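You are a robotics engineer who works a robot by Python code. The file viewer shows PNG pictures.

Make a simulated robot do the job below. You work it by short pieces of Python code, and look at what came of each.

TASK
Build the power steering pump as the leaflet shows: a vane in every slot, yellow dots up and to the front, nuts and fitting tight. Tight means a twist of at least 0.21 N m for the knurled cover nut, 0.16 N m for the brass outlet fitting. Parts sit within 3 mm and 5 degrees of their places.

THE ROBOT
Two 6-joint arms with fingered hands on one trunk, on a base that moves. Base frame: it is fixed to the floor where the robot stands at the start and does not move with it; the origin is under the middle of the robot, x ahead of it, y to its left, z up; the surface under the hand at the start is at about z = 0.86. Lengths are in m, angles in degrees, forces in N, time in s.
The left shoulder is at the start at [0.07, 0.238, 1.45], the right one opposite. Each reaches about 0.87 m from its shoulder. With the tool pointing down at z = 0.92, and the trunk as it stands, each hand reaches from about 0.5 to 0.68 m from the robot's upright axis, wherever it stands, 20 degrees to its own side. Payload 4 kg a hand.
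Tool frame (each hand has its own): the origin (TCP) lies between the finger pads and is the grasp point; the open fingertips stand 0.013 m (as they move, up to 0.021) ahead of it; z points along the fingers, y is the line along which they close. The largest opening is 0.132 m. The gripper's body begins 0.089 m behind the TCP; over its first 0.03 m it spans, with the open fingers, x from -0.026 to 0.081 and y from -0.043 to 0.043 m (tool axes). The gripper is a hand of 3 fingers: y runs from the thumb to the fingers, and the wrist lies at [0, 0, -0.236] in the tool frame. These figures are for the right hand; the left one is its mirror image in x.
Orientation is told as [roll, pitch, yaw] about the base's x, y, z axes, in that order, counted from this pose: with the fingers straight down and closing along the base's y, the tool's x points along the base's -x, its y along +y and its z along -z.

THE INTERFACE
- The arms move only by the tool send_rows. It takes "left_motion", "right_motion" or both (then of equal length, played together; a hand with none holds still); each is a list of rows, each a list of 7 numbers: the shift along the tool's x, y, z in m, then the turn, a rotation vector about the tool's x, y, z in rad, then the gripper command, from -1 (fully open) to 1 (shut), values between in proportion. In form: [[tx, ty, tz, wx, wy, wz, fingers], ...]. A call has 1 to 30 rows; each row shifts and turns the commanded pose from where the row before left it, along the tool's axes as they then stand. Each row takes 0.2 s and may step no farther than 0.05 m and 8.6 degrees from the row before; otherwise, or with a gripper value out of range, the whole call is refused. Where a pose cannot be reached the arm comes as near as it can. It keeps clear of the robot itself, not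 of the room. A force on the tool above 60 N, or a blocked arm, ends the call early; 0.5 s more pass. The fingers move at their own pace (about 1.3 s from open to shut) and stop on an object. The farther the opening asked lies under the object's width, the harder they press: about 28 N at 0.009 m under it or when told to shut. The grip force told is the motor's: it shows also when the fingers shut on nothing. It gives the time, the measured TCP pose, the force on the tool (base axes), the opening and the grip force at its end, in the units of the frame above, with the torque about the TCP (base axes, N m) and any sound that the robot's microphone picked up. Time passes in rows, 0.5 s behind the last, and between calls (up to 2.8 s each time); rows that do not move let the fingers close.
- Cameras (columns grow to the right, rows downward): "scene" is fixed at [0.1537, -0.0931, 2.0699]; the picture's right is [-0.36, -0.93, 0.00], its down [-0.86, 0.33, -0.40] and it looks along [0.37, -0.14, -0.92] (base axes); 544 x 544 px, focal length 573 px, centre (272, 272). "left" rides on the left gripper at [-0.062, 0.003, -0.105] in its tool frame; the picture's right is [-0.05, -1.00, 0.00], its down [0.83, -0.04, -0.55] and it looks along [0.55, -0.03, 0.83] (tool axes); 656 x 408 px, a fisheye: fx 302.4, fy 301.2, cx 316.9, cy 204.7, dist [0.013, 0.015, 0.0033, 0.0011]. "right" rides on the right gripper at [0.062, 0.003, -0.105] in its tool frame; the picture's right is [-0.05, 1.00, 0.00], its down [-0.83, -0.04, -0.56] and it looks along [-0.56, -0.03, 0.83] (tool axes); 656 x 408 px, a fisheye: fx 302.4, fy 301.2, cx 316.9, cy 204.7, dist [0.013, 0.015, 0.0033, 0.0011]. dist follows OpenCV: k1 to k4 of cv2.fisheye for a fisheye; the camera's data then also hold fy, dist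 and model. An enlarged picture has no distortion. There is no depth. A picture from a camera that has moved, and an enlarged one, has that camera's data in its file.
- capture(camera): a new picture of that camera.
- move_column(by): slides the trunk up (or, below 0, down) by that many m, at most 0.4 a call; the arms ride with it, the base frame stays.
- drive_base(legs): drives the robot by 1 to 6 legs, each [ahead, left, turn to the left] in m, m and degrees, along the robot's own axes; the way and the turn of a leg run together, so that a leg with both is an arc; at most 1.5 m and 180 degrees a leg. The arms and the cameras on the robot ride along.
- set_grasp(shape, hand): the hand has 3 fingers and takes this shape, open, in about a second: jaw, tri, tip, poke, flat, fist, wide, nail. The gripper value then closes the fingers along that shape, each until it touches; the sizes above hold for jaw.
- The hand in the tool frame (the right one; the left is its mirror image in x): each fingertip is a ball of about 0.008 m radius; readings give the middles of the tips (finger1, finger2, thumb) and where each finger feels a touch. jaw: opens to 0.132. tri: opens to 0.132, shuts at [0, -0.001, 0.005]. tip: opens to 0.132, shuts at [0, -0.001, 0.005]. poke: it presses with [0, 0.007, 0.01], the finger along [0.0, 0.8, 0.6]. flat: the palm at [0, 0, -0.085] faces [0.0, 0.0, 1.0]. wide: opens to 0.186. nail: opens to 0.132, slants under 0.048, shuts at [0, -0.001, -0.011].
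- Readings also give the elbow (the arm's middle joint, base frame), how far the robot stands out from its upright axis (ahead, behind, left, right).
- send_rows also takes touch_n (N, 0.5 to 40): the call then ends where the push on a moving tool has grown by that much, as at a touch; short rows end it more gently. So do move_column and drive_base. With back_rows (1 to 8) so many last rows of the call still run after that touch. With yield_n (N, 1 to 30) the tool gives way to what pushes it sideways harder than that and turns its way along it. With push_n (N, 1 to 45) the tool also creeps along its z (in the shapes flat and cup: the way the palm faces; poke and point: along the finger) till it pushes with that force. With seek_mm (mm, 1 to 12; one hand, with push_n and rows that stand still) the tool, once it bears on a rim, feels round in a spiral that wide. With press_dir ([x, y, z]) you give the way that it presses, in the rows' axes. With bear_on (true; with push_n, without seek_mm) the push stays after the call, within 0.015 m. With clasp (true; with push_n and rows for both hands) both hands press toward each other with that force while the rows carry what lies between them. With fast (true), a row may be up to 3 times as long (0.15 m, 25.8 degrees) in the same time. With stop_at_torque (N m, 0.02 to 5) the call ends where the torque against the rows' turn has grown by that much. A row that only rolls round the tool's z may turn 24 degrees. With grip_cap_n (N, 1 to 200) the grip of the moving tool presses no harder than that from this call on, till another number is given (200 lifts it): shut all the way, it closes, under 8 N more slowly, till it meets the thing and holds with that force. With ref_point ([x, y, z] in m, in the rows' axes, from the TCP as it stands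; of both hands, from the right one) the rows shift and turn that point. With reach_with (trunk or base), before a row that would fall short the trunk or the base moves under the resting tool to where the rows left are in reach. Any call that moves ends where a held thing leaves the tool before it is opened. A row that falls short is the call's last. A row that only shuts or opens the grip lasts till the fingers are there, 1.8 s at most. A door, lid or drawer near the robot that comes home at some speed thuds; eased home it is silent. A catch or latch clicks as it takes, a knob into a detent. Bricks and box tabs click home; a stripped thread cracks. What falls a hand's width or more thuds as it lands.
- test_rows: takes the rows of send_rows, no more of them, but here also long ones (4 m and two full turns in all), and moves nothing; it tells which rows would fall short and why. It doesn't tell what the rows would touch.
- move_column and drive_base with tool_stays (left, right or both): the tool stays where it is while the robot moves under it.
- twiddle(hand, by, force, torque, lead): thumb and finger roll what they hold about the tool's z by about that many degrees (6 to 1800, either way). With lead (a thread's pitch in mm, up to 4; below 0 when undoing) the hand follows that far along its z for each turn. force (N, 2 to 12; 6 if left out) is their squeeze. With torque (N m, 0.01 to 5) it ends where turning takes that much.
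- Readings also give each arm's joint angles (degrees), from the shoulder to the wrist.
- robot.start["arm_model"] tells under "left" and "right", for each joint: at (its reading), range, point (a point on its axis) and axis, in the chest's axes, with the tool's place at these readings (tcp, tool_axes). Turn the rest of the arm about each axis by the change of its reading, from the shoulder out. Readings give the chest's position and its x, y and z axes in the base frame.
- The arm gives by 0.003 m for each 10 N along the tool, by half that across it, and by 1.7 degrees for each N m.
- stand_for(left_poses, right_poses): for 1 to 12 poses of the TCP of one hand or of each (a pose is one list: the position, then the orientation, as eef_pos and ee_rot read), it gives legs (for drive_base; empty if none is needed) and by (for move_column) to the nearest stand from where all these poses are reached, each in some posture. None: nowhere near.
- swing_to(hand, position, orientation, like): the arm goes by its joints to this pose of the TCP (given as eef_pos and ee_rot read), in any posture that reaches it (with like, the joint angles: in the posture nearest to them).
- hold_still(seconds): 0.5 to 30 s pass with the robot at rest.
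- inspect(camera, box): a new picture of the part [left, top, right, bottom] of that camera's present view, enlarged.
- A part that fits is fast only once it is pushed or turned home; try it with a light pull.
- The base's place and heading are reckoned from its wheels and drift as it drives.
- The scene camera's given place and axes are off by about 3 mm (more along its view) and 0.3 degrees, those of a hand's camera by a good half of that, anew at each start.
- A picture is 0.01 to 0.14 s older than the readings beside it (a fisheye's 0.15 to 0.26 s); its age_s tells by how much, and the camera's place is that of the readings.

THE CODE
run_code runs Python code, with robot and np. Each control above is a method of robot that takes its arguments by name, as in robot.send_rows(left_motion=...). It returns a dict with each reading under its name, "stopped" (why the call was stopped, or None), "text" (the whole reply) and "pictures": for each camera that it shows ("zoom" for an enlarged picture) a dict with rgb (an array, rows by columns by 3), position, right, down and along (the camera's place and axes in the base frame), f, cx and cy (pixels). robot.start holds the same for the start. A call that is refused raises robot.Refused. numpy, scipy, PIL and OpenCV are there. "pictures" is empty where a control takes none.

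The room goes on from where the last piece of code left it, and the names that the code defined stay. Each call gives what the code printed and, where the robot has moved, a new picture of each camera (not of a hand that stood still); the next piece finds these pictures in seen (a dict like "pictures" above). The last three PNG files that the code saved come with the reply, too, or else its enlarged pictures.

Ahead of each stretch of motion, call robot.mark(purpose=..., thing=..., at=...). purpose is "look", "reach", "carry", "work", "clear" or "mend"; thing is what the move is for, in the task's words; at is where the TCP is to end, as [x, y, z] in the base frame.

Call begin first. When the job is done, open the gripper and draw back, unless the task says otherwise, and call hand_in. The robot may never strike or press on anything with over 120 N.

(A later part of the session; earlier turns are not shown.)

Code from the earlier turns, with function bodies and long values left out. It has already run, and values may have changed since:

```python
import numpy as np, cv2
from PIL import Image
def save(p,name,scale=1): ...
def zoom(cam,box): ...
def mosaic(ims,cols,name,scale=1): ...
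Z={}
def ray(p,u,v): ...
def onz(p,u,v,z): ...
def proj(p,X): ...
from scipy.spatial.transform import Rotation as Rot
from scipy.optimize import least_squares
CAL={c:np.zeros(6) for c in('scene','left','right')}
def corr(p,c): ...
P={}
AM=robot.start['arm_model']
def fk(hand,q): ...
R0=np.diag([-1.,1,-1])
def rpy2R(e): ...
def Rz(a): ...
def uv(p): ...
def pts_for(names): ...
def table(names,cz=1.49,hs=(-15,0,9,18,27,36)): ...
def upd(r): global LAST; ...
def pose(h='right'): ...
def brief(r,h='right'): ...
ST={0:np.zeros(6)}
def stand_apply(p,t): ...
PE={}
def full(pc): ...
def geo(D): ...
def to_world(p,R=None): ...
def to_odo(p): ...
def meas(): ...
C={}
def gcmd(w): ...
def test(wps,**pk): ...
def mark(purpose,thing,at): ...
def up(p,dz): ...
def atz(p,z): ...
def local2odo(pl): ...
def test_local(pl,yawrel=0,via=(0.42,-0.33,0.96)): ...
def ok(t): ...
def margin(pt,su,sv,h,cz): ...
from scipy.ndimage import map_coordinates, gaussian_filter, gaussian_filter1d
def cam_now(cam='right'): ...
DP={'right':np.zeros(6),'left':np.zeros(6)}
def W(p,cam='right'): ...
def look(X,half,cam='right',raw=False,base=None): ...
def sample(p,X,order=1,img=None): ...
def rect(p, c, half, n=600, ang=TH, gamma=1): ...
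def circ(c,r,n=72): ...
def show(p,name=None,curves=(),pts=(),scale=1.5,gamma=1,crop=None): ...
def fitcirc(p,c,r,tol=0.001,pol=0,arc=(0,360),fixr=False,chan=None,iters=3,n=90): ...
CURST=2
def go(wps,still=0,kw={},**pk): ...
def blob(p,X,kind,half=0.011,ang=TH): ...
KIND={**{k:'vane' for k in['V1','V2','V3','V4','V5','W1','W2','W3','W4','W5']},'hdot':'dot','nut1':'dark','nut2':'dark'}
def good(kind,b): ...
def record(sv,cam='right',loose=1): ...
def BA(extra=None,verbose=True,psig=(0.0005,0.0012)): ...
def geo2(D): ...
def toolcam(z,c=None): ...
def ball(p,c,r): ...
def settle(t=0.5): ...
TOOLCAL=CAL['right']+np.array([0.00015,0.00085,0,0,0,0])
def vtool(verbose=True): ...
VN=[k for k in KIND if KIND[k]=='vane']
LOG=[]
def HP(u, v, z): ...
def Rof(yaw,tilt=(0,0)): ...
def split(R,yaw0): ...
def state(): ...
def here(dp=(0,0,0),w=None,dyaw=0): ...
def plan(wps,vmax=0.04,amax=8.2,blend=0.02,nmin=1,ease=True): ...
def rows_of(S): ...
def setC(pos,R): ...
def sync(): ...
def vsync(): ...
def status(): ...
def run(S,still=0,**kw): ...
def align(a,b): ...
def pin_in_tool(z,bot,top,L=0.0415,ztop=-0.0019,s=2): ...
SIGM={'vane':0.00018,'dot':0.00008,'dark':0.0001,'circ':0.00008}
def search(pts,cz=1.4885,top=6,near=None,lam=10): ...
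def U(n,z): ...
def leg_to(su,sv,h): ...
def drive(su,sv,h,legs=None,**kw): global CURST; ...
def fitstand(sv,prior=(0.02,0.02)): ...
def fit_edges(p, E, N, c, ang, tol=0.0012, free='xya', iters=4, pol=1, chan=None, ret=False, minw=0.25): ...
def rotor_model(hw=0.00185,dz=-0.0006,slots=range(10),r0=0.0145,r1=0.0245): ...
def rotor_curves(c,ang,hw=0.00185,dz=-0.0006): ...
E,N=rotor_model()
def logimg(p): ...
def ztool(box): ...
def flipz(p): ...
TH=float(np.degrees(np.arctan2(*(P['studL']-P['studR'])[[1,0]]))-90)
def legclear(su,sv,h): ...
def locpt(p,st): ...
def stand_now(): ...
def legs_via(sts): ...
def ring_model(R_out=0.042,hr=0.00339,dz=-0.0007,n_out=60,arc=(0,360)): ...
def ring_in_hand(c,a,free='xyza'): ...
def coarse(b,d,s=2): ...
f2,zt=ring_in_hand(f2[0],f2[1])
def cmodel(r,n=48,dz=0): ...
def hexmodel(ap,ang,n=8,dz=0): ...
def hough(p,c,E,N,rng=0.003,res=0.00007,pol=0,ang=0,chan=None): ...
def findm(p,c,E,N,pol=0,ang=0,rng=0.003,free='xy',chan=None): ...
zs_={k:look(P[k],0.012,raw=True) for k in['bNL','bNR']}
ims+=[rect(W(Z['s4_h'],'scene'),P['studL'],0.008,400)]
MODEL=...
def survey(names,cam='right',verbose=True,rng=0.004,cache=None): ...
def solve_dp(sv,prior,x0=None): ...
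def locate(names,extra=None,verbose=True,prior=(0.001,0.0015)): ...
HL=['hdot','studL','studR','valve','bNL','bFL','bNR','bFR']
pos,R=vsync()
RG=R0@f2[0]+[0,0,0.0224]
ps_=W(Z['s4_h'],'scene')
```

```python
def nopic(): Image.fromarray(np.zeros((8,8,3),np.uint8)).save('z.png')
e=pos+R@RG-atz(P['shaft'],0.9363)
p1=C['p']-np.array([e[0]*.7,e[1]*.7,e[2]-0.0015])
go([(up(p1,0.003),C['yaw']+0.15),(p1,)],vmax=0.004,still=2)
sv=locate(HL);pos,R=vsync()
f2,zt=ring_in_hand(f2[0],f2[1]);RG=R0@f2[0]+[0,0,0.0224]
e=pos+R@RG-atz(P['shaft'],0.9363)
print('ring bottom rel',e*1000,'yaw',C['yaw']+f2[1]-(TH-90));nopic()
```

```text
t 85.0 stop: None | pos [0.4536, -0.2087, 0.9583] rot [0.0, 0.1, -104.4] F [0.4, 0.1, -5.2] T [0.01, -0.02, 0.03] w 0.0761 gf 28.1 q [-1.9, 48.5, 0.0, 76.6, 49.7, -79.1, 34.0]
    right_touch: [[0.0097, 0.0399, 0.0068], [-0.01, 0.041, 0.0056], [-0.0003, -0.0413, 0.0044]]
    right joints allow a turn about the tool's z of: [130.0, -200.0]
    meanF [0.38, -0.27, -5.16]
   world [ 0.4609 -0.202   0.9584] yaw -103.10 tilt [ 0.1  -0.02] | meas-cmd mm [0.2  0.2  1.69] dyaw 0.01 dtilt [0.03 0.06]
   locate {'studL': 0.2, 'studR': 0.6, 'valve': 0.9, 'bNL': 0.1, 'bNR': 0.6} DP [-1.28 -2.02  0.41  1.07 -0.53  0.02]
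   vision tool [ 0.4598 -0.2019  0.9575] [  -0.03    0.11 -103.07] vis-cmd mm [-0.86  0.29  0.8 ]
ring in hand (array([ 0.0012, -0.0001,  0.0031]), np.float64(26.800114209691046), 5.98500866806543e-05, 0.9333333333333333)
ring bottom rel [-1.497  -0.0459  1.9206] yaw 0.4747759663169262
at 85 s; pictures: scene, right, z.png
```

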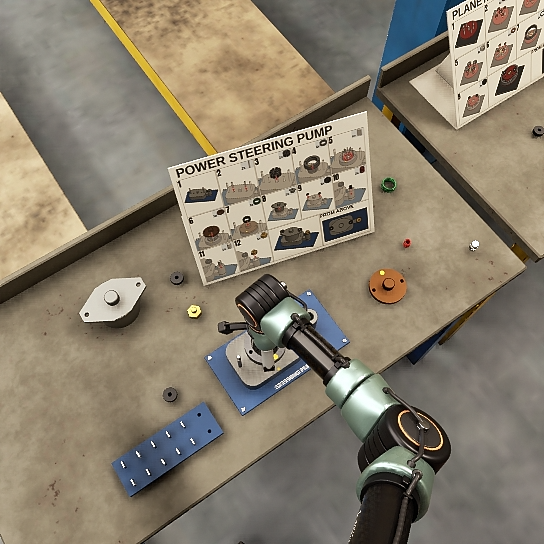

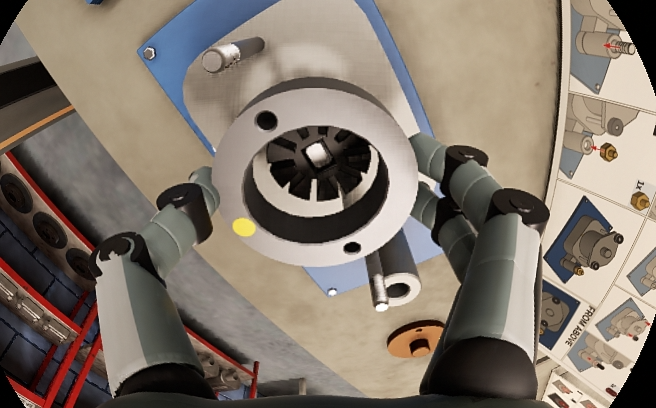

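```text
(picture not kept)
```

```python
IDX=[0,1,3,4,5,6]
def jac(q):
    t,R,pts=fk('right',q);m=AM['right'];J=np.zeros((6,6));Rr=np.eye(3)
    for c,i in enumerate(IDX):
        a=np.array(m['axis'][i]);a/=np.linalg.norm(a);aw=Rr@a
        J[:3,c]=np.cross(aw,t-pts[i]);J[3:,c]=aw
        Rr=Rr@Rot.from_rotvec(a*np.radians(q[i]-m['at'][i])).as_matrix()
    return t,R,J
def qpath(q0,rows,sub=1):
    q=np.array(q0,float);t,R,J=jac(q);Q=[]
    for r_ in rows:
        t=t+R@np.array(r_[:3]);R=R@Rot.from_rotvec(r_[3:6]).as_matrix()
        for _ in range(4):
            tt,RR,J=jac(q);dx=np.r_[t-tt,Rot.from_matrix(R@RR.T).as_rotvec()];q[IDX]+=np.degrees(np.linalg.solve(J,dx))
            if np.abs(dx).max()<1e-6: break
        Q.append(q[IDX].copy())
    return np.diff(np.vstack([np.array(q0,float)[IDX],Q]),axis=0),q
def play(e,dQ,b):
    e=e.copy()
    for d in dQ: e=np.clip(e-d,-b,b)
    return e
DATA=[]
for k,L in enumerate(LOG):
    q0=L['before']['right_joint angles'];dQ,q1=qpath(q0,L['rows'])
    p=np.array(L['before']['right_eef_pos']);R=rpy2R(L['before']['right_ee_rot'])
    for r_ in L['rows']: p=p+R@np.array(r_[:3]);R=R@Rot.from_rotvec(r_[3:6]).as_matrix()
    B_=Rz(L['after']['robot x, y, heading'][2])
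    err=np.r_[B_.T@(np.array(L['after']['right_eef_pos'])-p),B_.T@Rot.from_matrix(rpy2R(L['after']['right_ee_rot'])@R.T).as_rotvec()]
    jerr=(np.array(L['after']['right_joint angles'])-q1)[IDX]
    DATA.append(dict(dQ=dQ,J0=jac(q0)[2],J1=jac(q1)[2],err=err,ok=not L['stopped'],jerr=jerr))
    print(k,len(L['rows']),'stop' if L['stopped'] else '',(err[:3]*1000).round(1),np.degrees(err[3:]).round(2),'| jerr',jerr.round(2),'last dir',dQ[np.abs(dQ).sum(1)>1e-4][-1].round(2) if np.abs(dQ).sum()>1e-3 else None)
nopic()
```

```text
0 4  [0.6 0.2 0.1] [0. 0. 0.] | jerr [-0.03  0.14 -0.07  0.04  0.   -0.02] last dir [-0.17  0.16  0.17  0.16 -0.    0.02]
1 13  [-2.4 -0.  -1.2] [-0.44 -0.27 -0.38] | jerr [-0.26 -0.15  0.4  -0.58  0.13  0.63] last dir [ 1.   -3.17 -2.57 -2.54  0.27 -2.52]
2 6  [-0.  -0.3  1.2] [ 0.32 -0.11  0.41] | jerr [-0.31  0.28  0.4   0.49  0.22 -0.05] last dir [ 0.12 -0.34 -0.35 -0.3   0.09 -0.28]
3 9 stop [1.1 0.4 6.9] [ 0.19  0.07 -0.11] | jerr [-0.31  1.1   1.12  0.9  -0.53  0.88] last dir [ 0.18 -0.42 -0.51 -0.37  0.18 -0.36]
4 1  [-0.  -0.4  0.1] [0. 0. 0.] | jerr [-0. -0.  0. -0. -0.  0.] last dir None
5 18  [-0.5 -0.9 -1.1] [-0.15 -0.15 -0.02] | jerr [-0.09  0.23 -0.01  0.16  0.16  0.18] last dir [-0.05 -0.12 -2.91 -0.13  2.96 -0.13]
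6 5  [0.8 0.4 0.3] [-0.02  0.1  -0.  ] | jerr [ 0.11 -0.04 -0.16 -0.03  0.05 -0.04] last dir [ 0.02  0.01 -0.92  0.01  0.89 -0.04]
7 4  [-0.2  1.3  0.6] [ 0.   0.  -0.1] | jerr [-0.16 -0.05  0.05  0.05  0.01  0.  ] last dir [-0.04 -0.15  0.05 -0.15 -0.01 -0.  ]
8 13  [ 0.4 -0.7 -0.1] [0.2  0.32 0.28] | jerr [ 0.56 -0.25 -0.38  0.01 -0.47 -0.37] last dir [ 0.47 -1.61 -3.19 -1.51  1.95 -2.12]
9 4  [-0.8  0.2 -1. ] [-0.31 -0.22 -0.22] | jerr [-0.22 -0.16  0.25 -0.54  0.12  0.12] last dir [-0.48 -0.49  0.02 -1.01  0.88 -0.06]
10 10  [1.6 0.2 1.4] [0. 0. 0.] | jerr [ 0.08  0.05  0.03  0.1  -0.07  0.04] last dir [ 0.05 -0.21 -0.33 -0.19  0.22 -0.19]
11 1  [-0.3 -0.4 -0.8] [-0.06  0.08 -0.  ] | jerr [-0.09  0.04  0.01  0.05  0.16 -0.05] last dir [-0.01  0.06  0.09  0.05 -0.06  0.05]
12 3  [-1.1  1.8  0. ] [ 0.27 -0.03  0.12] | jerr [-0.04  0.15  0.19  0.37 -0.03  0.22] last dir [ 0.9   2.67  1.48  3.88 -2.39  1.7 ]
13 11  [-0.  -1.7 -0.6] [ 0.12 -0.06  0.18] | jerr [ 0.1   0.1  -0.17  0.01  0.04 -0.43] last dir [ 4.57 -3.38 -5.98 -3.17  0.26 -4.22]
14 6  [-0.5  1.8 -0. ] [-0.08 -0.23 -0.4 ] | jerr [-0.55  0.12  0.67  0.18  0.21  0.8 ] last dir [ 1.26 -0.8  -1.93 -0.72  0.5  -1.12]
15 3  [-0.1  0.2 -0.4] [0. 0. 0.] | jerr [-0.1 -0.1  0.   0.   0.   0.1] last dir None
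16 20  [-0.1  2.1  0.1] [-0.05  0.3   0.06] | jerr [-0.11 -0.03  0.31 -0.11 -0.27 -0.23] last dir [ 1.33  0.47 -5.23  0.48  3.9   0.23]
17 4  [ 0.2 -2.  -0.2] [-0.14  0.08  0.16] | jerr [ 0.1   0.06 -0.09 -0.04 -0.1  -0.13] last dir [ 0.12  0.08 -0.97  0.1   0.86  0.06]
18 10 stop [-0.6  0.4  7.5] [-0.06 -0.08  0.  ] | jerr [-0.53 -0.08  2.1  -0.07 -1.56 -0.2 ] last dir [ 0.16  0.03 -0.77  0.02  0.61  0.04]
19 2  [ 0.1 -0.4 -2. ] [ 0.06  0.08 -0.  ] | jerr [-0.06 -0.01 -0.08 -0.01  0.04 -0.02] last dir [ 0.06  0.01 -0.32  0.01  0.26  0.02]
20 13  [-0.8  1.8 -0.6] [ 0.37  0.1  -0.29] | jerr [ 0.18 -0.54 -0.09 -0.31 -0.21  0.38] last dir [-1.19  2.53 -2.19  2.63  2.93 -4.86]
21 7  [-0.1 -0.7 -1.1] [0.14 0.   0.23] | jerr [-0.    0.12 -0.12  0.24  0.01 -0.31] last dir [ 2.04 -1.66 -4.52 -1.71  2.26 -1.54]
22 6  [0.3 0.9 1. ] [-0.12 -0.27 -0.24] | jerr [-0.24 -0.09  0.44 -0.11  0.11  0.51] last dir [ 0.41 -0.35 -1.43 -0.29  0.96 -0.45]
23 3  [ 0.1  0.2 -0.1] [0. 0. 0.] | jerr [ 0.  -0.  -0.  -0.   0.   0.1] last dir None
24 6  [1.3 0.2 0.1] [0.07 0.26 0.1 ] | jerr [ 0.22 -0.   -0.15  0.09 -0.34 -0.4 ] last dir [-2.08  2.63  2.35  2.71 -0.05  5.06]
25 5  [-2.6  0.2  0.8] [-0.21  0.06 -0.  ] | jerr [ 0.07 -0.43  0.14 -0.65 -0.28  0.11] last dir [-3.29  1.44  2.74  0.15  1.55  3.66]
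26 11  [0.2 0.8 1.8] [ 0.07  0.07 -0.14] | jerr [-0.13  0.12  0.37  0.13 -0.15  0.33] last dir [ 2.45 -1.49 -2.37 -1.52 -0.7   2.21]
27 5  [-0.5  0.2 -0.8] [ 0.   -0.14 -0.05] | jerr [-0.24  0.11  0.26  0.23  0.08  0.24] last dir [ 0.11 -0.23 -0.28 -0.21  0.11 -0.18]
at 85 s; pictures: z.png
```

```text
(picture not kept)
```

```python
def resid(b,show_=False):
    e=np.zeros(6);o=[]
    for k,D in enumerate(DATA):
        e2=play(e,D['dQ'],b)
        if D['ok'] and k>0 and DATA[k-1]['ok']:
            pred=D['J1']@np.radians(e2)-D['J0']@np.radians(e)
            r_=D['err']-pred;o.append(r_/np.array([.0006]*3+[np.radians(.08)]*3))
            if show_: print(k,(D['err'][:3]*1000).round(1),(pred[:3]*1000).round(1),np.degrees(D['err'][3:]).round(2),np.degrees(pred[3:]).round(2))
        e=e2 if D['ok'] else e2*0
    return np.concatenate(o)
print('rms none',np.sqrt((resid(np.full(6,1e-6)).reshape(-1,6)**2).mean(0)))
s=least_squares(resid,np.full(6,0.1),bounds=(1e-4,1),loss='soft_l1');print(s.x,np.sqrt((s.fun.reshape(-1,6)**2).mean(0)));BP=s.x
resid(BP,True);nopic()
```

```text
rms none [1.5968 1.7932 1.3855 2.3196 2.0161 2.5019]
[0.0023 0.0474 0.0361 0.0253 0.0063 0.0375] [1.6245 1.6392 1.4411 2.2459 2.003  2.4473]
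1 [-2.4 -0.  -1.2] [ 0.3 -0.4  0.5] [-0.44 -0.27 -0.38] [-0.04 -0.05 -0.01]
2 [-0.  -0.3  1.2] [ 0. -0.  0.] [ 0.32 -0.11  0.41] [-0. -0. -0.]
5 [-0.5 -0.9 -1.1] [ 0.1 -0.3  0.2] [-0.15 -0.15 -0.02] [-0.02 -0.03 -0.03]
6 [0.8 0.4 0.3] [-0.   0.2 -0. ] [-0.02  0.1  -0.  ] [ 0.01  0.   -0.  ]
7 [-0.2  1.3  0.6] [-0.1 -0.3 -0.2] [ 0.   0.  -0.1] [-0.01  0.03 -0.  ]
8 [ 0.4 -0.7 -0.1] [0.1 0.2 0.3] [0.2  0.32 0.28] [ 0.   -0.02  0.03]
9 [-0.8  0.2 -1. ] [-0.2 -0.2 -0.3] [-0.31 -0.22 -0.22] [-0.01  0.06 -0.02]
10 [1.6 0.2 1.4] [0.2 0.2 0.3] [0. 0. 0.] [ 0.01 -0.06  0.02]
11 [-0.3 -0.4 -0.8] [-0.2  0.  -0.5] [-0.06  0.08 -0.  ] [-0.    0.04  0.01]
12 [-1.1  1.8  0. ] [ 0.   0.2 -0.1] [ 0.27 -0.03  0.12] [ 0.04 -0.    0.01]
13 [-0.  -1.7 -0.6] [ 0.3 -0.3  0.7] [ 0.12 -0.06  0.18] [-0.04 -0.04 -0.02]
14 [-0.5  1.8 -0. ] [-0.  -0.1  0. ] [-0.08 -0.23 -0.4 ] [-0.   -0.   -0.01]
15 [-0.1  0.2 -0.4] [-0. -0.  0.] [0. 0. 0.] [-0. -0. -0.]
16 [-0.1  2.1  0.1] [-0.1  0.8 -0.2] [-0.05  0.3   0.06] [0.04 0.   0.08]
17 [ 0.2 -2.  -0.2] [ 0.  0. -0.] [-0.14  0.08  0.16] [-0. -0.  0.]
20 [-0.8  1.8 -0.6] [-0.   0.3 -0.2] [ 0.37  0.1  -0.29] [ 0.03  0.01 -0.04]
21 [-0.1 -0.7 -1.1] [ 0.  -0.8  0.4] [0.14 0.   0.23] [-0.05 -0.01 -0.02]
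22 [0.3 0.9 1. ] [ 0. -0. -0.] [-0.12 -0.27 -0.24] [-0. -0. -0.]
23 [ 0.1  0.2 -0.1] [ 0. -0. -0.] [0. 0. 0.] [-0. -0.  0.]
24 [1.3 0.2 0.1] [-0.2  0.6 -0.7] [0.07 0.26 0.1 ] [0.05 0.05 0.06]
25 [-2.6  0.2  0.8] [-0.  -0.2  0.1] [-0.21  0.06 -0.  ] [-0.02 -0.   -0.02]
26 [0.2 0.8 1.8] [ 0.3 -0.2  0.6] [ 0.07  0.07 -0.14] [-0.03 -0.05  0.06]
27 [-0.5  0.2 -0.8] [-0. -0.  0.] [ 0.   -0.14 -0.05] [ 0.    0.01 -0.08]
at 85 s; pictures: z.png
```

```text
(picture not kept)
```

```python
VL=[]
def vlog(tag=''):
    p0=C['p'].copy();y0=C['yaw'];t0=C['tilt'].copy();pos,R=vsync()
    VL.append(dict(k=len(LOG)-1,err=pos-p0,dyaw=C['yaw']-y0,dt=C['tilt']-t0,tag=tag));return pos,R
for L in LOG[-8:]: print(L['after']['chest position'],L['after']['chest axes'],L['after']['robot x, y, heading'])
r=run([here(dp=(-e[0],-e[1],0),dyaw=-0.4)],still=2)
sv=locate(HL);pos,R=vlog()
e=pos+R@RG-atz(P['shaft'],0.9363)
print('ring bottom rel',e*1000,'yaw',C['yaw']+f2[1]-(TH-90));nopic()
```

```text
[-0.0471, -0.5291, 1.4886] [[0.6305, 0.7762, -0.0024], [-0.7762, 0.6305, 0.0014], [0.0026, 0.001, 1.0]] [-0.0533, -0.5289, 51.0]
[0.2323, -0.5265, 1.4889] [[0.8364, 0.5481, -0.0027], [-0.5481, 0.8364, 0.0012], [0.0029, 0.0005, 1.0]] [0.2283, -0.5256, 33.0]
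[0.2325, -0.5262, 1.4889] [[0.8365, 0.548, -0.003], [-0.548, 0.8365, 0.0011], [0.0031, 0.0007, 1.0]] [0.2283, -0.5255, 33.0]
[0.2332, -0.526, 1.4885] [[0.8365, 0.548, -0.0031], [-0.548, 0.8365, 0.0009], [0.0031, 0.0009, 1.0]] [0.2283, -0.5255, 33.0]
[0.2341, -0.5266, 1.4889] [[0.8365, 0.548, -0.0031], [-0.548, 0.8365, 0.0018], [0.0036, 0.0001, 1.0]] [0.2283, -0.5255, 33.0]
[0.2334, -0.5272, 1.4891] [[0.8364, 0.5481, -0.0023], [-0.5481, 0.8364, 0.0017], [0.0029, -0.0001, 1.0]] [0.2283, -0.5255, 33.0]
[-0.1595, 0.0778, 1.488] [[0.8679, 0.4968, -0.003], [-0.4968, 0.8679, 0.002], [0.0036, -0.0003, 1.0]] [-0.1649, 0.0777, 29.7]
[-0.1595, 0.0777, 1.488] [[0.8679, 0.4968, -0.003], [-0.4968, 0.8679, 0.002], [0.0036, -0.0003, 1.0]] [-0.1649, 0.0777, 29.7]
t 85.7 stop: None | pos [0.4553, -0.2088, 0.9595] rot [-0.1, 0.1, -104.4] F [-0.5, -0.1, -5.7] T [0.01, 0.02, 0.01] w 0.0761 gf 28.2 q [-1.4, 48.3, 0.0, 76.0, 49.4, -79.2, 33.6]
    right_touch: [[0.0097, 0.0393, 0.006], [-0.0098, 0.0407, 0.0065], [-0.0002, -0.0406, 0.0038]]
    right joints allow a turn about the tool's z of: [130.0, -200.0]
    meanF [-0.01, 0.01, -5.16]
   world [ 0.4626 -0.2021  0.9596] yaw -103.10 tilt [0.12 0.07] | meas-cmd mm [ 1.26 -0.19  2.09] dyaw 0.37 dtilt [0.01 0.07]
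   locate {'studL': 0.3, 'studR': 0.8, 'valve': 1.0, 'bNL': 0.4, 'bNR': 0.7} DP [-1.9  -1.02  0.59 -1.1  -0.34 -0.86]
   vision tool [ 0.4616 -0.2024  0.9572] [  -0.02    0.11 -103.08] vis-cmd mm [ 0.35 -0.51 -0.29]
ring bottom rel [ 0.3554 -0.5067  1.6288] yaw 0.4564061406133959
at 86 s; pictures: scene, z.png
```

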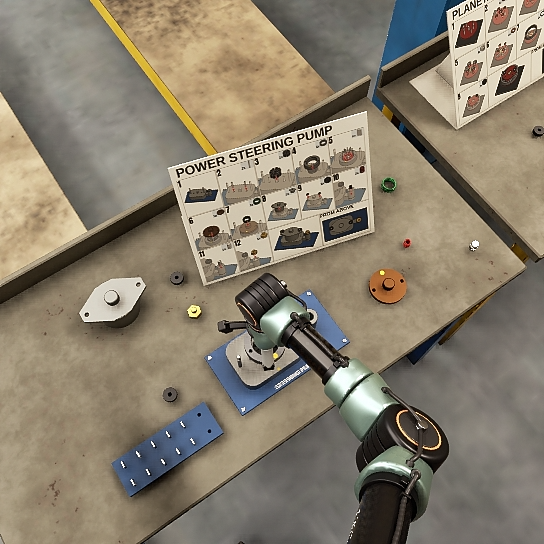

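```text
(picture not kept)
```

```python
p1=C['p']+np.array([-0.0002,0.0003,-0.002])
mark('work','ring',up(p1,-0.03))
r=go([(p1,C['yaw']-0.3),(up(p1,-0.034),)],vmax=0.0035,blend=.0005,kw=dict(touch_n=10),ease=False)
r=settle()
sv=locate(HL);pos,R=vsync();print('ring bottom above housing',(pos+R@RG-atz(P['shaft'],P['holeL'][2]))*1000)
save(zoom('right',[190,70,445,290]),'a.png',1.5)
```

```text
t 88.3 stop: None | pos [0.4555, -0.208, 0.9265] rot [0.0, 0.0, -105.0] F [1.3, -0.8, 2.4] T [0.0, 0.02, -0.01] w 0.0755 gf 28.2 q [1.6, 43.6, 0.0, 69.0, 45.2, -76.4, 29.9]
    right_touch: [[0.0104, 0.0397, 0.0051], [-0.0091, 0.0406, 0.0047], [-0.0002, -0.0412, 0.004]]
    right joints allow a turn about the tool's z of: [140.0, -200.0]
   world [ 0.4627 -0.2013  0.9266] yaw -103.70 tilt [ 0. -0.] | meas-cmd mm [1.29 0.82 5.38] dyaw -0.32 dtilt [-0.11  0.01]
t 88.8 stop: None | pos [0.4556, -0.208, 0.9265] rot [-0.1, 0.0, -105.0] F [0.9, 0.2, 2.4] T [0.02, 0.04, 0.01] w 0.0755 gf 28.0 q [1.6, 43.7, 0.0, 69.0, 45.3, -76.4, 29.9]
    right_touch: [[0.011, 0.0402, 0.0045], [-0.0088, 0.0407, 0.0047], [-0.0005, -0.0407, 0.0036]]
   tips [[0.0123, 0.0444, 0.0048], [-0.0125, 0.0465, 0.0052], [-0.0003, -0.0466, 0.0037]]
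   world [ 0.4628 -0.2013  0.9266] yaw -103.70 tilt [0.02 0.1 ] | meas-cmd mm [1.39 0.82 5.38] dyaw -0.32 dtilt [-0.09  0.1 ]
   locate {'studR': 0.6, 'valve': 0.6, 'bNL': 0.1} DP [-1.24 -0.95  1.11  0.21  0.27 -0.46]
   vision tool [ 0.4616 -0.2012  0.9241] [  -0.12    0.07 -103.53] vis-cmd mm [0.14 0.9  2.95]
ring bottom above housing [ 0.2513  0.6872 -1.654 ]
at 89 s; pictures: scene, right, a.png
```

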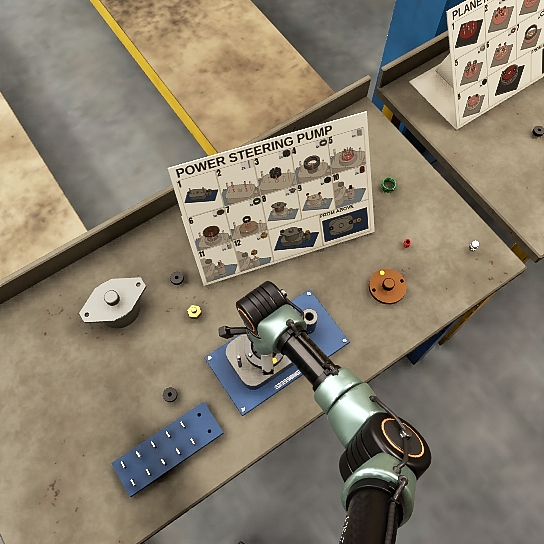

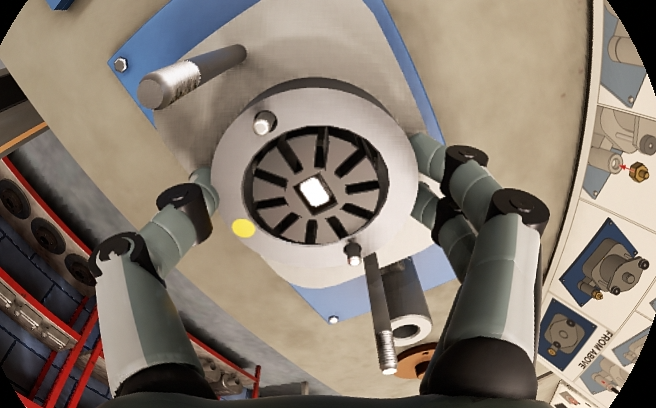

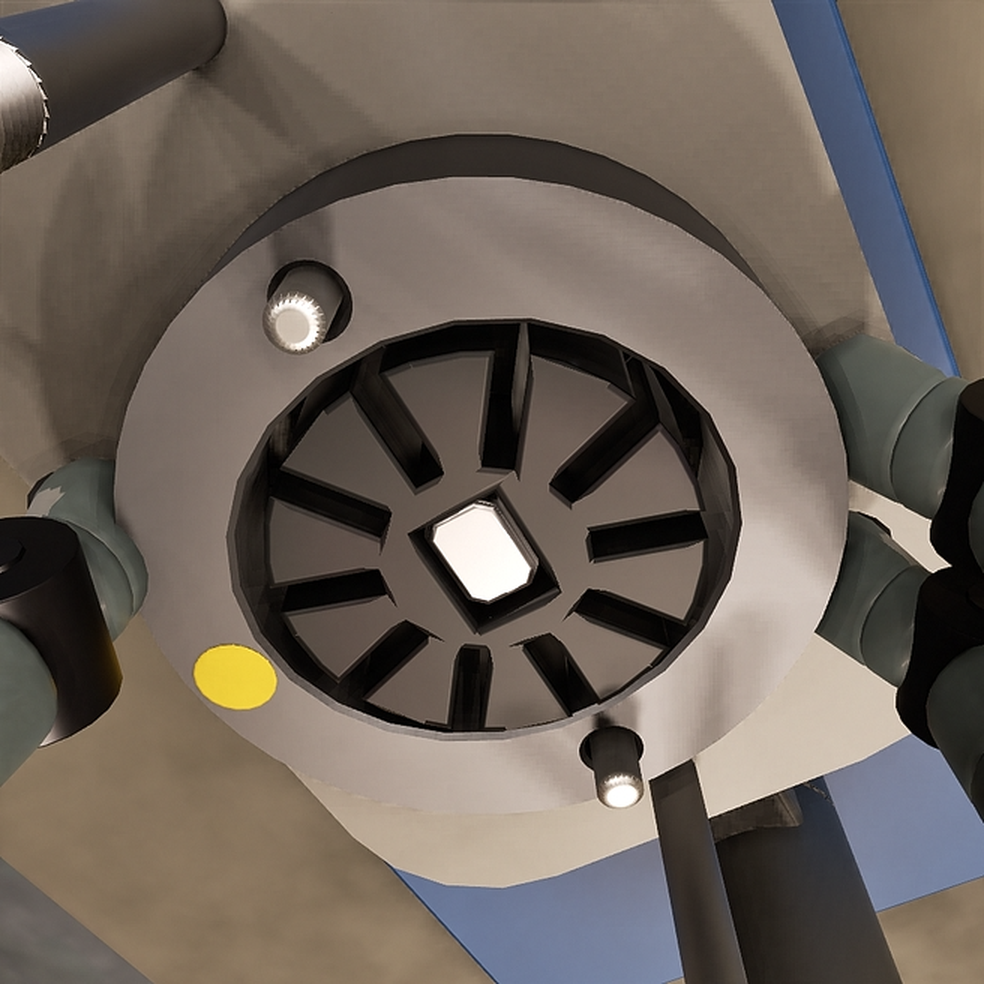

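```python
mark('clear','ring',up(C['p'],0.075))
r=run([here(dp=(0,0,0.002),w=0.096)],still=2)
sv=locate(HL);pos,R=vsync()
zr=W(zoom('right',[235,105,400,255]))
for z0 in(0.9275,0.9285,0.9295):
    f_=fit_edges(logimg(zr),E,N,atz(P['shaft'],z0),TH+90,tol=0.001);print(z0,(f_[0]-P['shaft'])*1000,f_[1]-TH-90,f_[2:])
zr2=W(zoom('right',[190,70,445,290]));Z['rot_a']=zr;Z['ring_a']=zr2
for z0 in(0.9279,0.9289): print(z0,[(np.array(v)-P['shaft'])*1000 if k==0 else v for k,v in enumerate(fitcirc(zr2,atz(P['shaft'],z0),0.042,tol=0.0012))])
nopic()
```

```text
t 90.0 stop: None | pos [0.4547, -0.2097, 0.9253] rot [-0.1, -0.1, -105.0] F [0.7, 0.4, -0.6] T [-0.02, -0.02, 0.01] w 0.095 gf 0.2 q [1.4, 43.7, 0.0, 69.1, 45.3, -76.4, 30.0]
    right joints allow a turn about the tool's z of: [140.0, -200.0]
    meanF [0.36, 0.39, 0.36]
   world [ 0.462  -0.203   0.9254] yaw -103.70 tilt [-0.07  0.12] | meas-cmd mm [ 0.39 -1.8  -0.77] dyaw -0.17 dtilt [-0.17  0.02]
   locate {'studR': 0.6, 'valve': 1.1, 'bNL': 0.3, 'bNR': 0.8} DP [-1.37 -0.45  0.53 -0.56 -1.11 -0.74]
   vision tool [ 0.4605 -0.2019  0.9234] [  -0.11    0.1  -103.59] vis-cmd mm [-1.08 -0.72 -2.76]
0.9275 [ 0.3247 -0.8899  0.8503] -0.022324470212041092 (2.9542665879379972e-05, 0.91)
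0.9285 [ 0.4999 -0.2954  1.8503] -0.019613726999409664 (3.140780605084637e-05, 0.915)
0.9295 [0.6797 0.3099 2.8503] -0.024953859328448402 (5.108865184883799e-05, 0.875)
0.9279 [array([0.2295, 0.5585, 1.2503]), np.float64(0.04210951744634955), 3.8530094131794534e-05, 0.4444444444444444]
0.9289 [array([0.4063, 1.1458, 2.2503]), np.float64(0.041694802895770704), 3.567923432163528e-05, 0.4444444444444444]
at 90 s; pictures: scene, right, z.png
```

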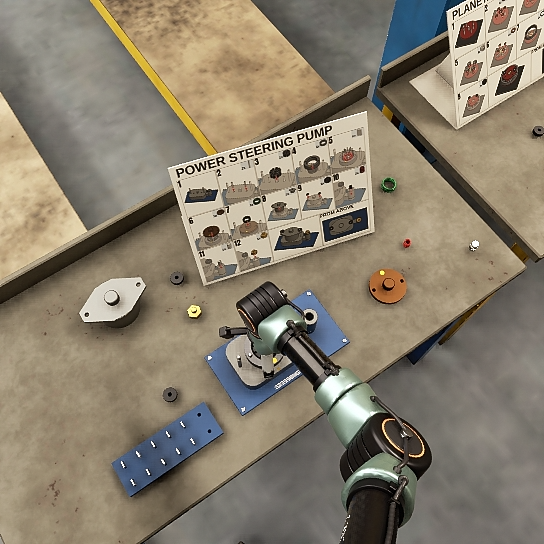

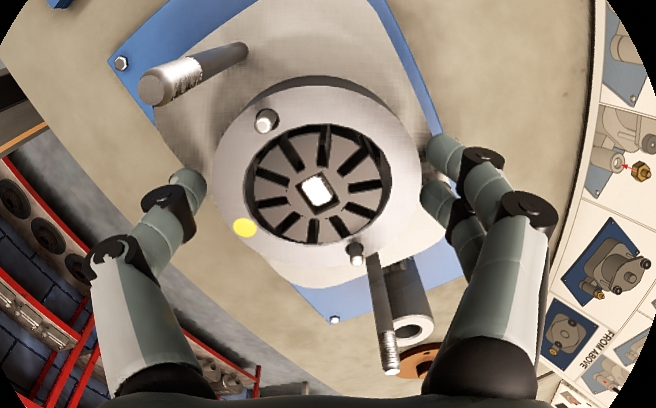

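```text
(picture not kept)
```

```python
fe=toolcam(robot.start['pictures']['right'],TOOLCAL)
def onx(p,u,v,x):
    o,d=ray(p,u,v);return o+d*(x-o[0])/d[0]
print('shut: f1 PIP',onx(fe,445,189,.0225),'edge',onx(fe,482,199,.0225),'DIP',onx(fe,380,148,.0215),'edge',onx(fe,404,152,.0215))
print('thumb PIP',onx(fe,178,228,.0105),'edge',onx(fe,150,236,.0105),'DIP',onx(fe,258,187,.0095),'edge',onx(fe,237,192,.0095))
print('w10: f1 PIP',onx(fe,462,189,.0225),'edge',onx(fe,496,200,.0225),'DIP',onx(fe,394,148,.0215))
print('thumb PIP',onx(fe,162,231,.0105),'edge',onx(fe,136,242,.0105),'DIP',onx(fe,246,186,.0095))
for n in VN: print(n,((uv(P[n])-uv(P['shaft']))*1000).round(1),end='; ')
nopic()
```

```text
shut: f1 PIP [ 0.0225  0.0352 -0.0421] edge [ 0.0225  0.0437 -0.0475] DIP [ 0.0215  0.0232 -0.0127] edge [ 0.0215  0.0306 -0.0164]
thumb PIP [ 0.0105 -0.041  -0.0384] edge [ 0.0105 -0.0496 -0.0421] DIP [ 0.0095 -0.0195 -0.0146] edge [ 0.0095 -0.0267 -0.0173]
w10: f1 PIP [ 0.0225  0.0401 -0.0424] edge [ 0.0225  0.0476 -0.0482] DIP [ 0.0215  0.028  -0.013 ]
thumb PIP [ 0.0105 -0.0462 -0.0398] edge [ 0.0105 -0.0535 -0.045 ] DIP [ 0.0095 -0.0242 -0.0134]
V1 [-30.  221.6 -40.7]; V2 [-29.9 255.8 -40.8]; V3 [-29.9 289.6 -40.7]; V4 [-29.9 323.6 -40.7]; V5 [-29.9 357.5 -40.7]; W1 [-69.8 221.7 -40.9]; W2 [-69.9 255.7 -40.7]; W3 [-69.8 289.6 -40.7]; W4 [-69.8 323.6 -40.6]; W5 [-69.8 357.6 -40.7];
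at 90 s; pictures: z.png
```

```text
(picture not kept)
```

```python
for k,n in(('rhA','pinA'),('rhB','pinB')): P[k]=atz(P[n],0.871);KIND[k]='dark'
RL=['rhA','rhB','nut1','bNL','bFL']
LEFT=list(VN)
GV=np.array([0.0,0.0008,0.0005])  # vane's top centre in the tool at the grasp
def vane_hover(n,yaw): return P[n]-Rof(yaw)@GV+[0,0,0.017]
yaw=TH-180;n='V1'
hov=vane_hover(n,yaw)
mark('reach','vane',up(hov,-0.017))
go([(up(C['p'],0.075),),(HP(-25,70,1.0),-125,0.05,(0,0)),(up(hov,0.05),yaw,0.009),(hov,)],still=3,blend=0.03)
sv=locate(LEFT+RL+['hdot','studL']);pos,R=vlog()
for k in sv: 
    if k.startswith('rh'): print(k,(onz(W(sv[k][0]),*sv[k][1],P[k][2])-P[k])*1000)
zr=W(zoom('right',[265,95,375,205]));print(blob(zr,P[n],'vane'),P[n]);save(zr,'a.png',1.5)
zs=look(P['shaft'],0.055,'scene');save(zs,'b.png',1.5);Z['s_rot']=zs
```

```text
t 93.9 stop: None | pos [0.381, 0.0024, 0.9057] rot [-0.1, 0.0, -168.2] F [-0.6, 0.0, 0.2] T [0.0, -0.02, 0.01] w 0.0084 gf 0.1 q [3.6, 15.0, 0.0, 84.4, 15.1, -88.1, 106.7]
    right joints allow a turn about the tool's z of: [60.0, -270.0]
    meanF [-0.09, 0.07, -0.11]
   world [0.3835 0.0074 0.9058] yaw -166.90 tilt [0.1  0.02] | meas-cmd mm [2.76 0.8  2.32] dyaw -0.16 dtilt [0.1  0.02]
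   locate {'V3': 0.7, 'W1': 2.3, 'bNL': 0.5} DP [-0.68  1.02  0.62 -0.45 -0.93 -0.27]
   vision tool [0.3812 0.0072 0.9034] [  -0.17   -0.03 -167.01] vis-cmd mm [ 0.52  0.64 -0.09]
None [0.3809 0.0058 0.886 ]
at 94 s; pictures: scene, right, a.png, b.png
```

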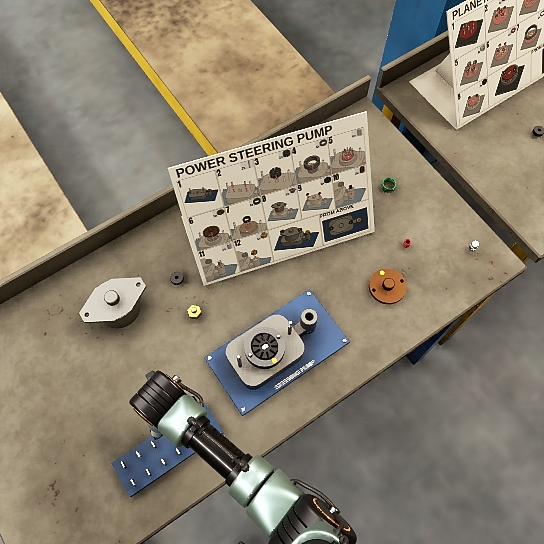

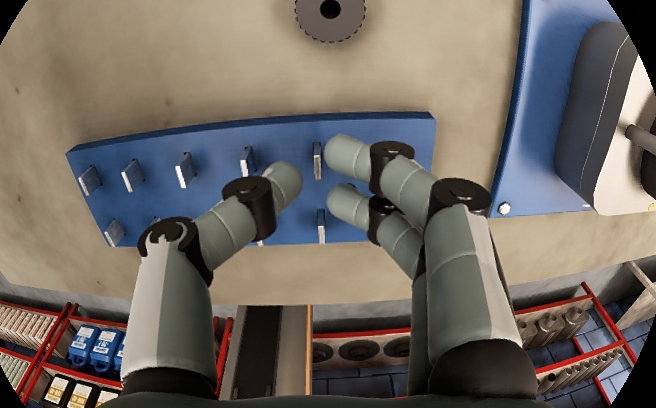

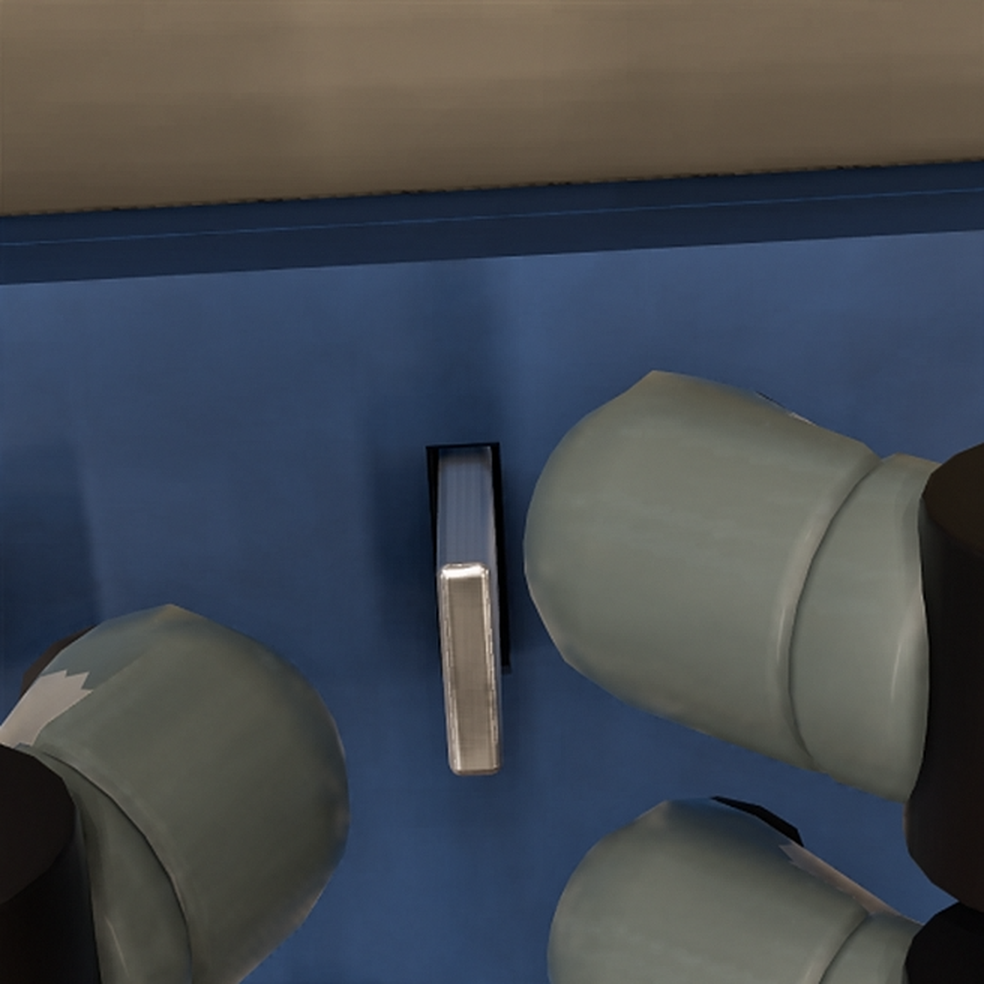

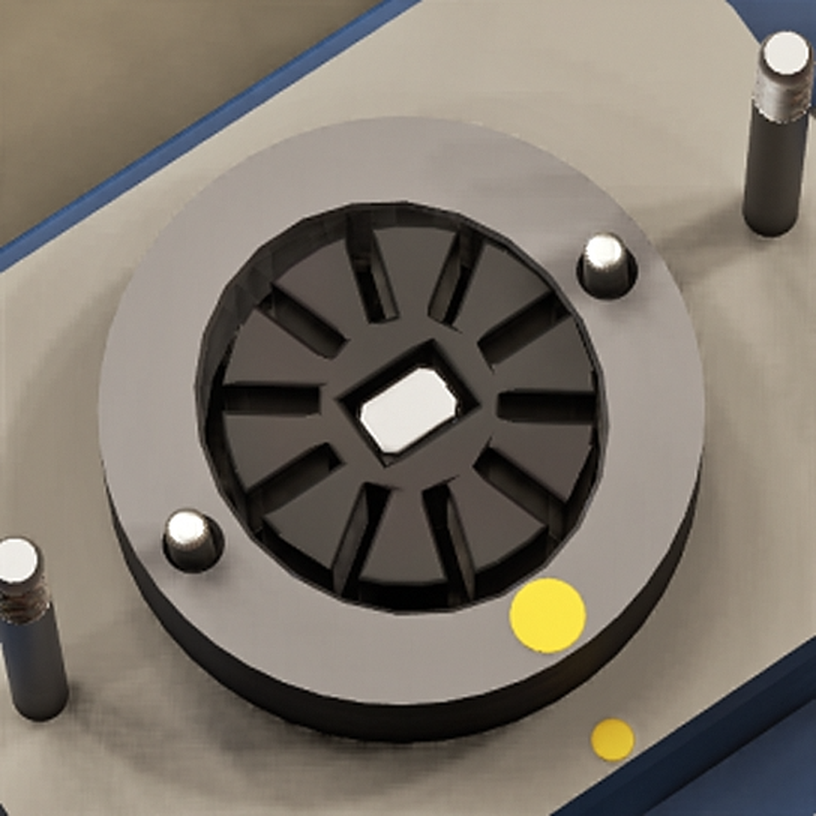

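```python
def rectmodel(a,b,dz=0,nl=16,ns=6):
    E=[];N=[]
    for s_ in(1,-1):
        for t in np.linspace(-a+.0008,a-.0008,nl): E.append([t,s_*b,dz]);N.append([0,s_,0])
        for t in np.linspace(-b+.0006,b-.0006,ns): E.append([s_*a,t,dz]);N.append([s_,0,0])
    return np.array(E),np.array(N)
EV,NV=rectmodel(.0064,.00148,dz=-0.0003)
VCH=[1,0,-0.6]
def vane_curve(c,a): return np.array([[.0065,.0015,-.0003],[-.0065,.0015,-.0003],[-.0065,-.0015,-.0003],[.0065,-.0015,-.0003],[.0065,.0015,-.0003]])@Rz(a).T+c
ims=[]
for k in['V1','V3','W1','V4','V5','W5']:
    z=look(P[k],0.014);f=findm(z,P[k],EV,NV,pol=-1,ang=TH,chan=VCH,free='xya');print(k,(f[0]-P[k])*1000,np.round(f[1:],2))
    ims.append(rect(z,up(f[0],-.0003),0.01,400))
mosaic(ims,3,'a.png')
```

```text
V1 [-0.191   0.2592  0.    ] [14.04  0.64  0.84]
V3 [-0.3073  0.0548  0.    ] [12.82  0.82  0.75]
W1 [-0.3926  0.0021  0.    ] [12.75  0.68  0.75]
V4 [-0.4028  0.1262  0.    ] [13.05  0.7   0.61]
V5 [-0.4482  0.239   0.    ] [12.48  0.57  0.82]
W5 [-0.3745  0.1699  0.    ] [13.37  0.55  0.89]
at 94 s; pictures: a.png
```

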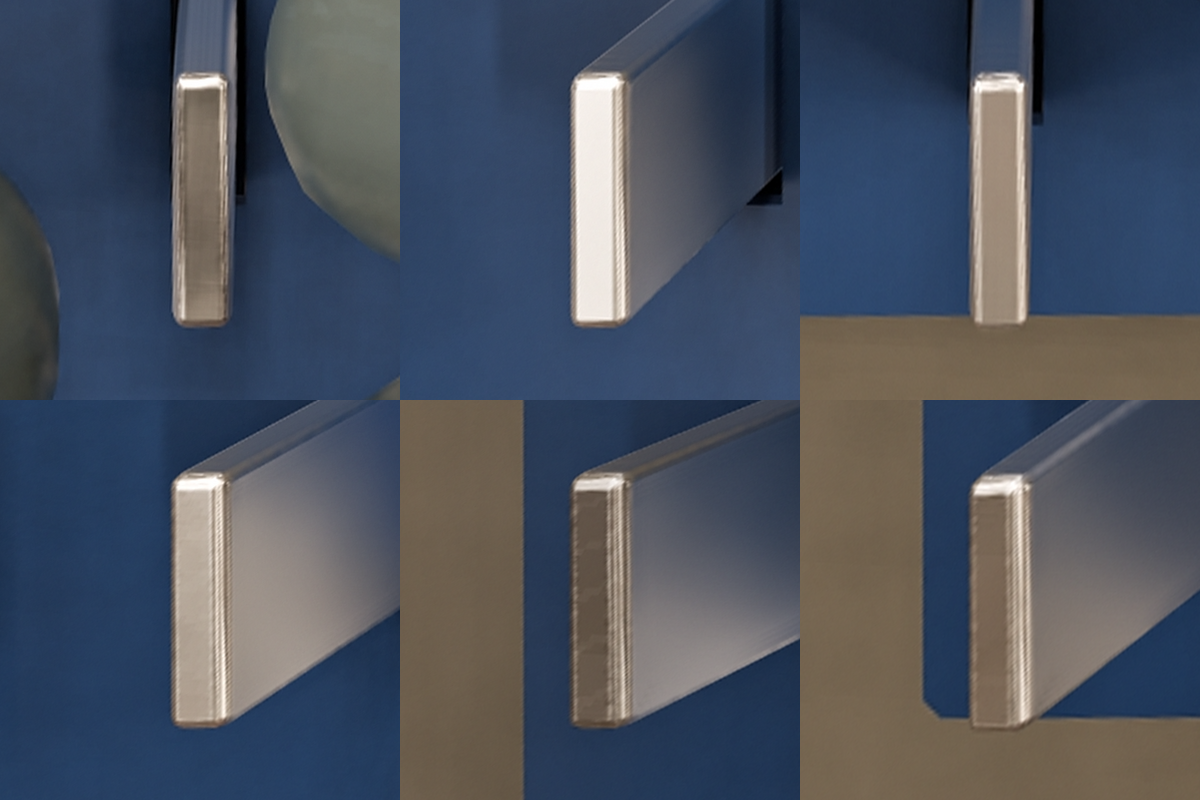

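```python
EV,NV=rectmodel(.00635,.00142,dz=-0.0003)
_blob=blob
def blob(p,X,kind,half=0.011,ang=None):
    if kind=='vane':
        try: f=findm(p,X,EV,NV,pol=-1,ang=TH,chan=VCH,free='xya')
        except Exception: return None
        return f[0],np.array([0.002,0.012 if (f[2]>0.45 and f[3]>0.55) else 0.001]),f[1]
    return _blob(p,X,kind,half,TH)
SIGM['vane']=0.00012
sv=locate(LEFT+RL+['hdot','studL'])
ps=record(sv);s,SD=BA(geo2,verbose=False);DP['right']=PE[ps];print(PE[ps]*1000,CAL['right']*1000,ST[CURST]*1000)
TH=float(np.degrees(np.arctan2(*(P['studL']-P['studR'])[[1,0]]))-90);print(TH,P['shaft'],P['V1'],P['holeL'])
def vane_seen(n):
    z=look(P[n],0.014);f=findm(z,P[n],EV,NV,pol=-1,ang=TH,chan=VCH,free='xya');return f
pos,R=vsync();f=vane_seen(n);print('vane in tool',R.T@(f[0]-pos)*1000,f[1:])
tg=f[0]-Rof(yaw)@GV
go([(up(tg,0.008),yaw,None,(0,0)),(tg,)],vmax=0.008,still=2)
sv=locate(LEFT+RL);pos,R=vlog();f=vane_seen(n);print('vane in tool',R.T@(f[0]-pos)*1000,f[1]-180-C['yaw'],f[2:])
save(zoom('right',[265,110,375,220]),'a.png',1.5)
```

```text
locate {'V1': 1.3, 'V2': 1.4, 'V3': 0.3, 'V4': 0.5, 'V5': 0.5, 'W1': 0.6, 'W5': 0.6, 'bNL': 0.5} DP [-0.57  0.82  0.71 -0.42 -1.01  0.78]
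[-0.0016 -0.0025  0.0004 -0.0627 -0.0922 -0.0789] [ 1.2259  0.2297 -0.6081 -2.2689  2.2479  0.1304] [ 5.5554  6.9475 -0.0006  0.0183  0.0143 21.212 ]
13.257996442217362 [ 0.4609 -0.203   0.9266] [0.3809 0.0059 0.8859] [ 0.4531 -0.1694  0.9065]
   vision tool [0.3814 0.0071 0.9032] [  -0.13   -0.02 -167.07] vis-cmd mm [ 0.15 -0.08 -0.16]
vane in tool [-0.7278  1.0693 17.3141] (np.float64(13.636174373081566), np.float64(0.7038528233885326), 0.9772727272727273)
t 95.2 stop: None | pos [0.3805, 0.0003, 0.8871] rot [0.2, 0.2, -167.8] F [0.3, 0.1, 0.0] T [-0.02, -0.01, -0.01] w 0.0083 gf 0.0 q [3.5, 14.3, 0.0, 81.5, 14.1, -84.9, 105.5]
    right joints allow a turn about the tool's z of: [60.0, -270.0]
    meanF [0.43, 0.23, 0.25]
   world [0.3818 0.0057 0.8871] yaw -166.58 tilt [-0.15 -0.24] | meas-cmd mm [ 1.09 -1.    0.72] dyaw 0.15 dtilt [-0.15 -0.24]
   locate {'V1': 0.2, 'V3': 1.1, 'V4': 0.3, 'V5': 0.3, 'W1': 1.1, 'W2': 0.5, 'W4': 0.6, 'W5': 0.6} DP [ 0.45 -0.88 -1.52 -0.35 -1.34 -1.42]
   vision tool [0.3819 0.0057 0.8865] [   0.19    0.39 -166.54] vis-cmd mm [ 1.16 -1.07  0.15]
vane in tool [-0.9187 -0.4699  0.6455] 0.2507421085523731 (np.float64(0.6813405413542494), 0.9545454545454546)
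at 95 s; pictures: scene, right, a.png
```

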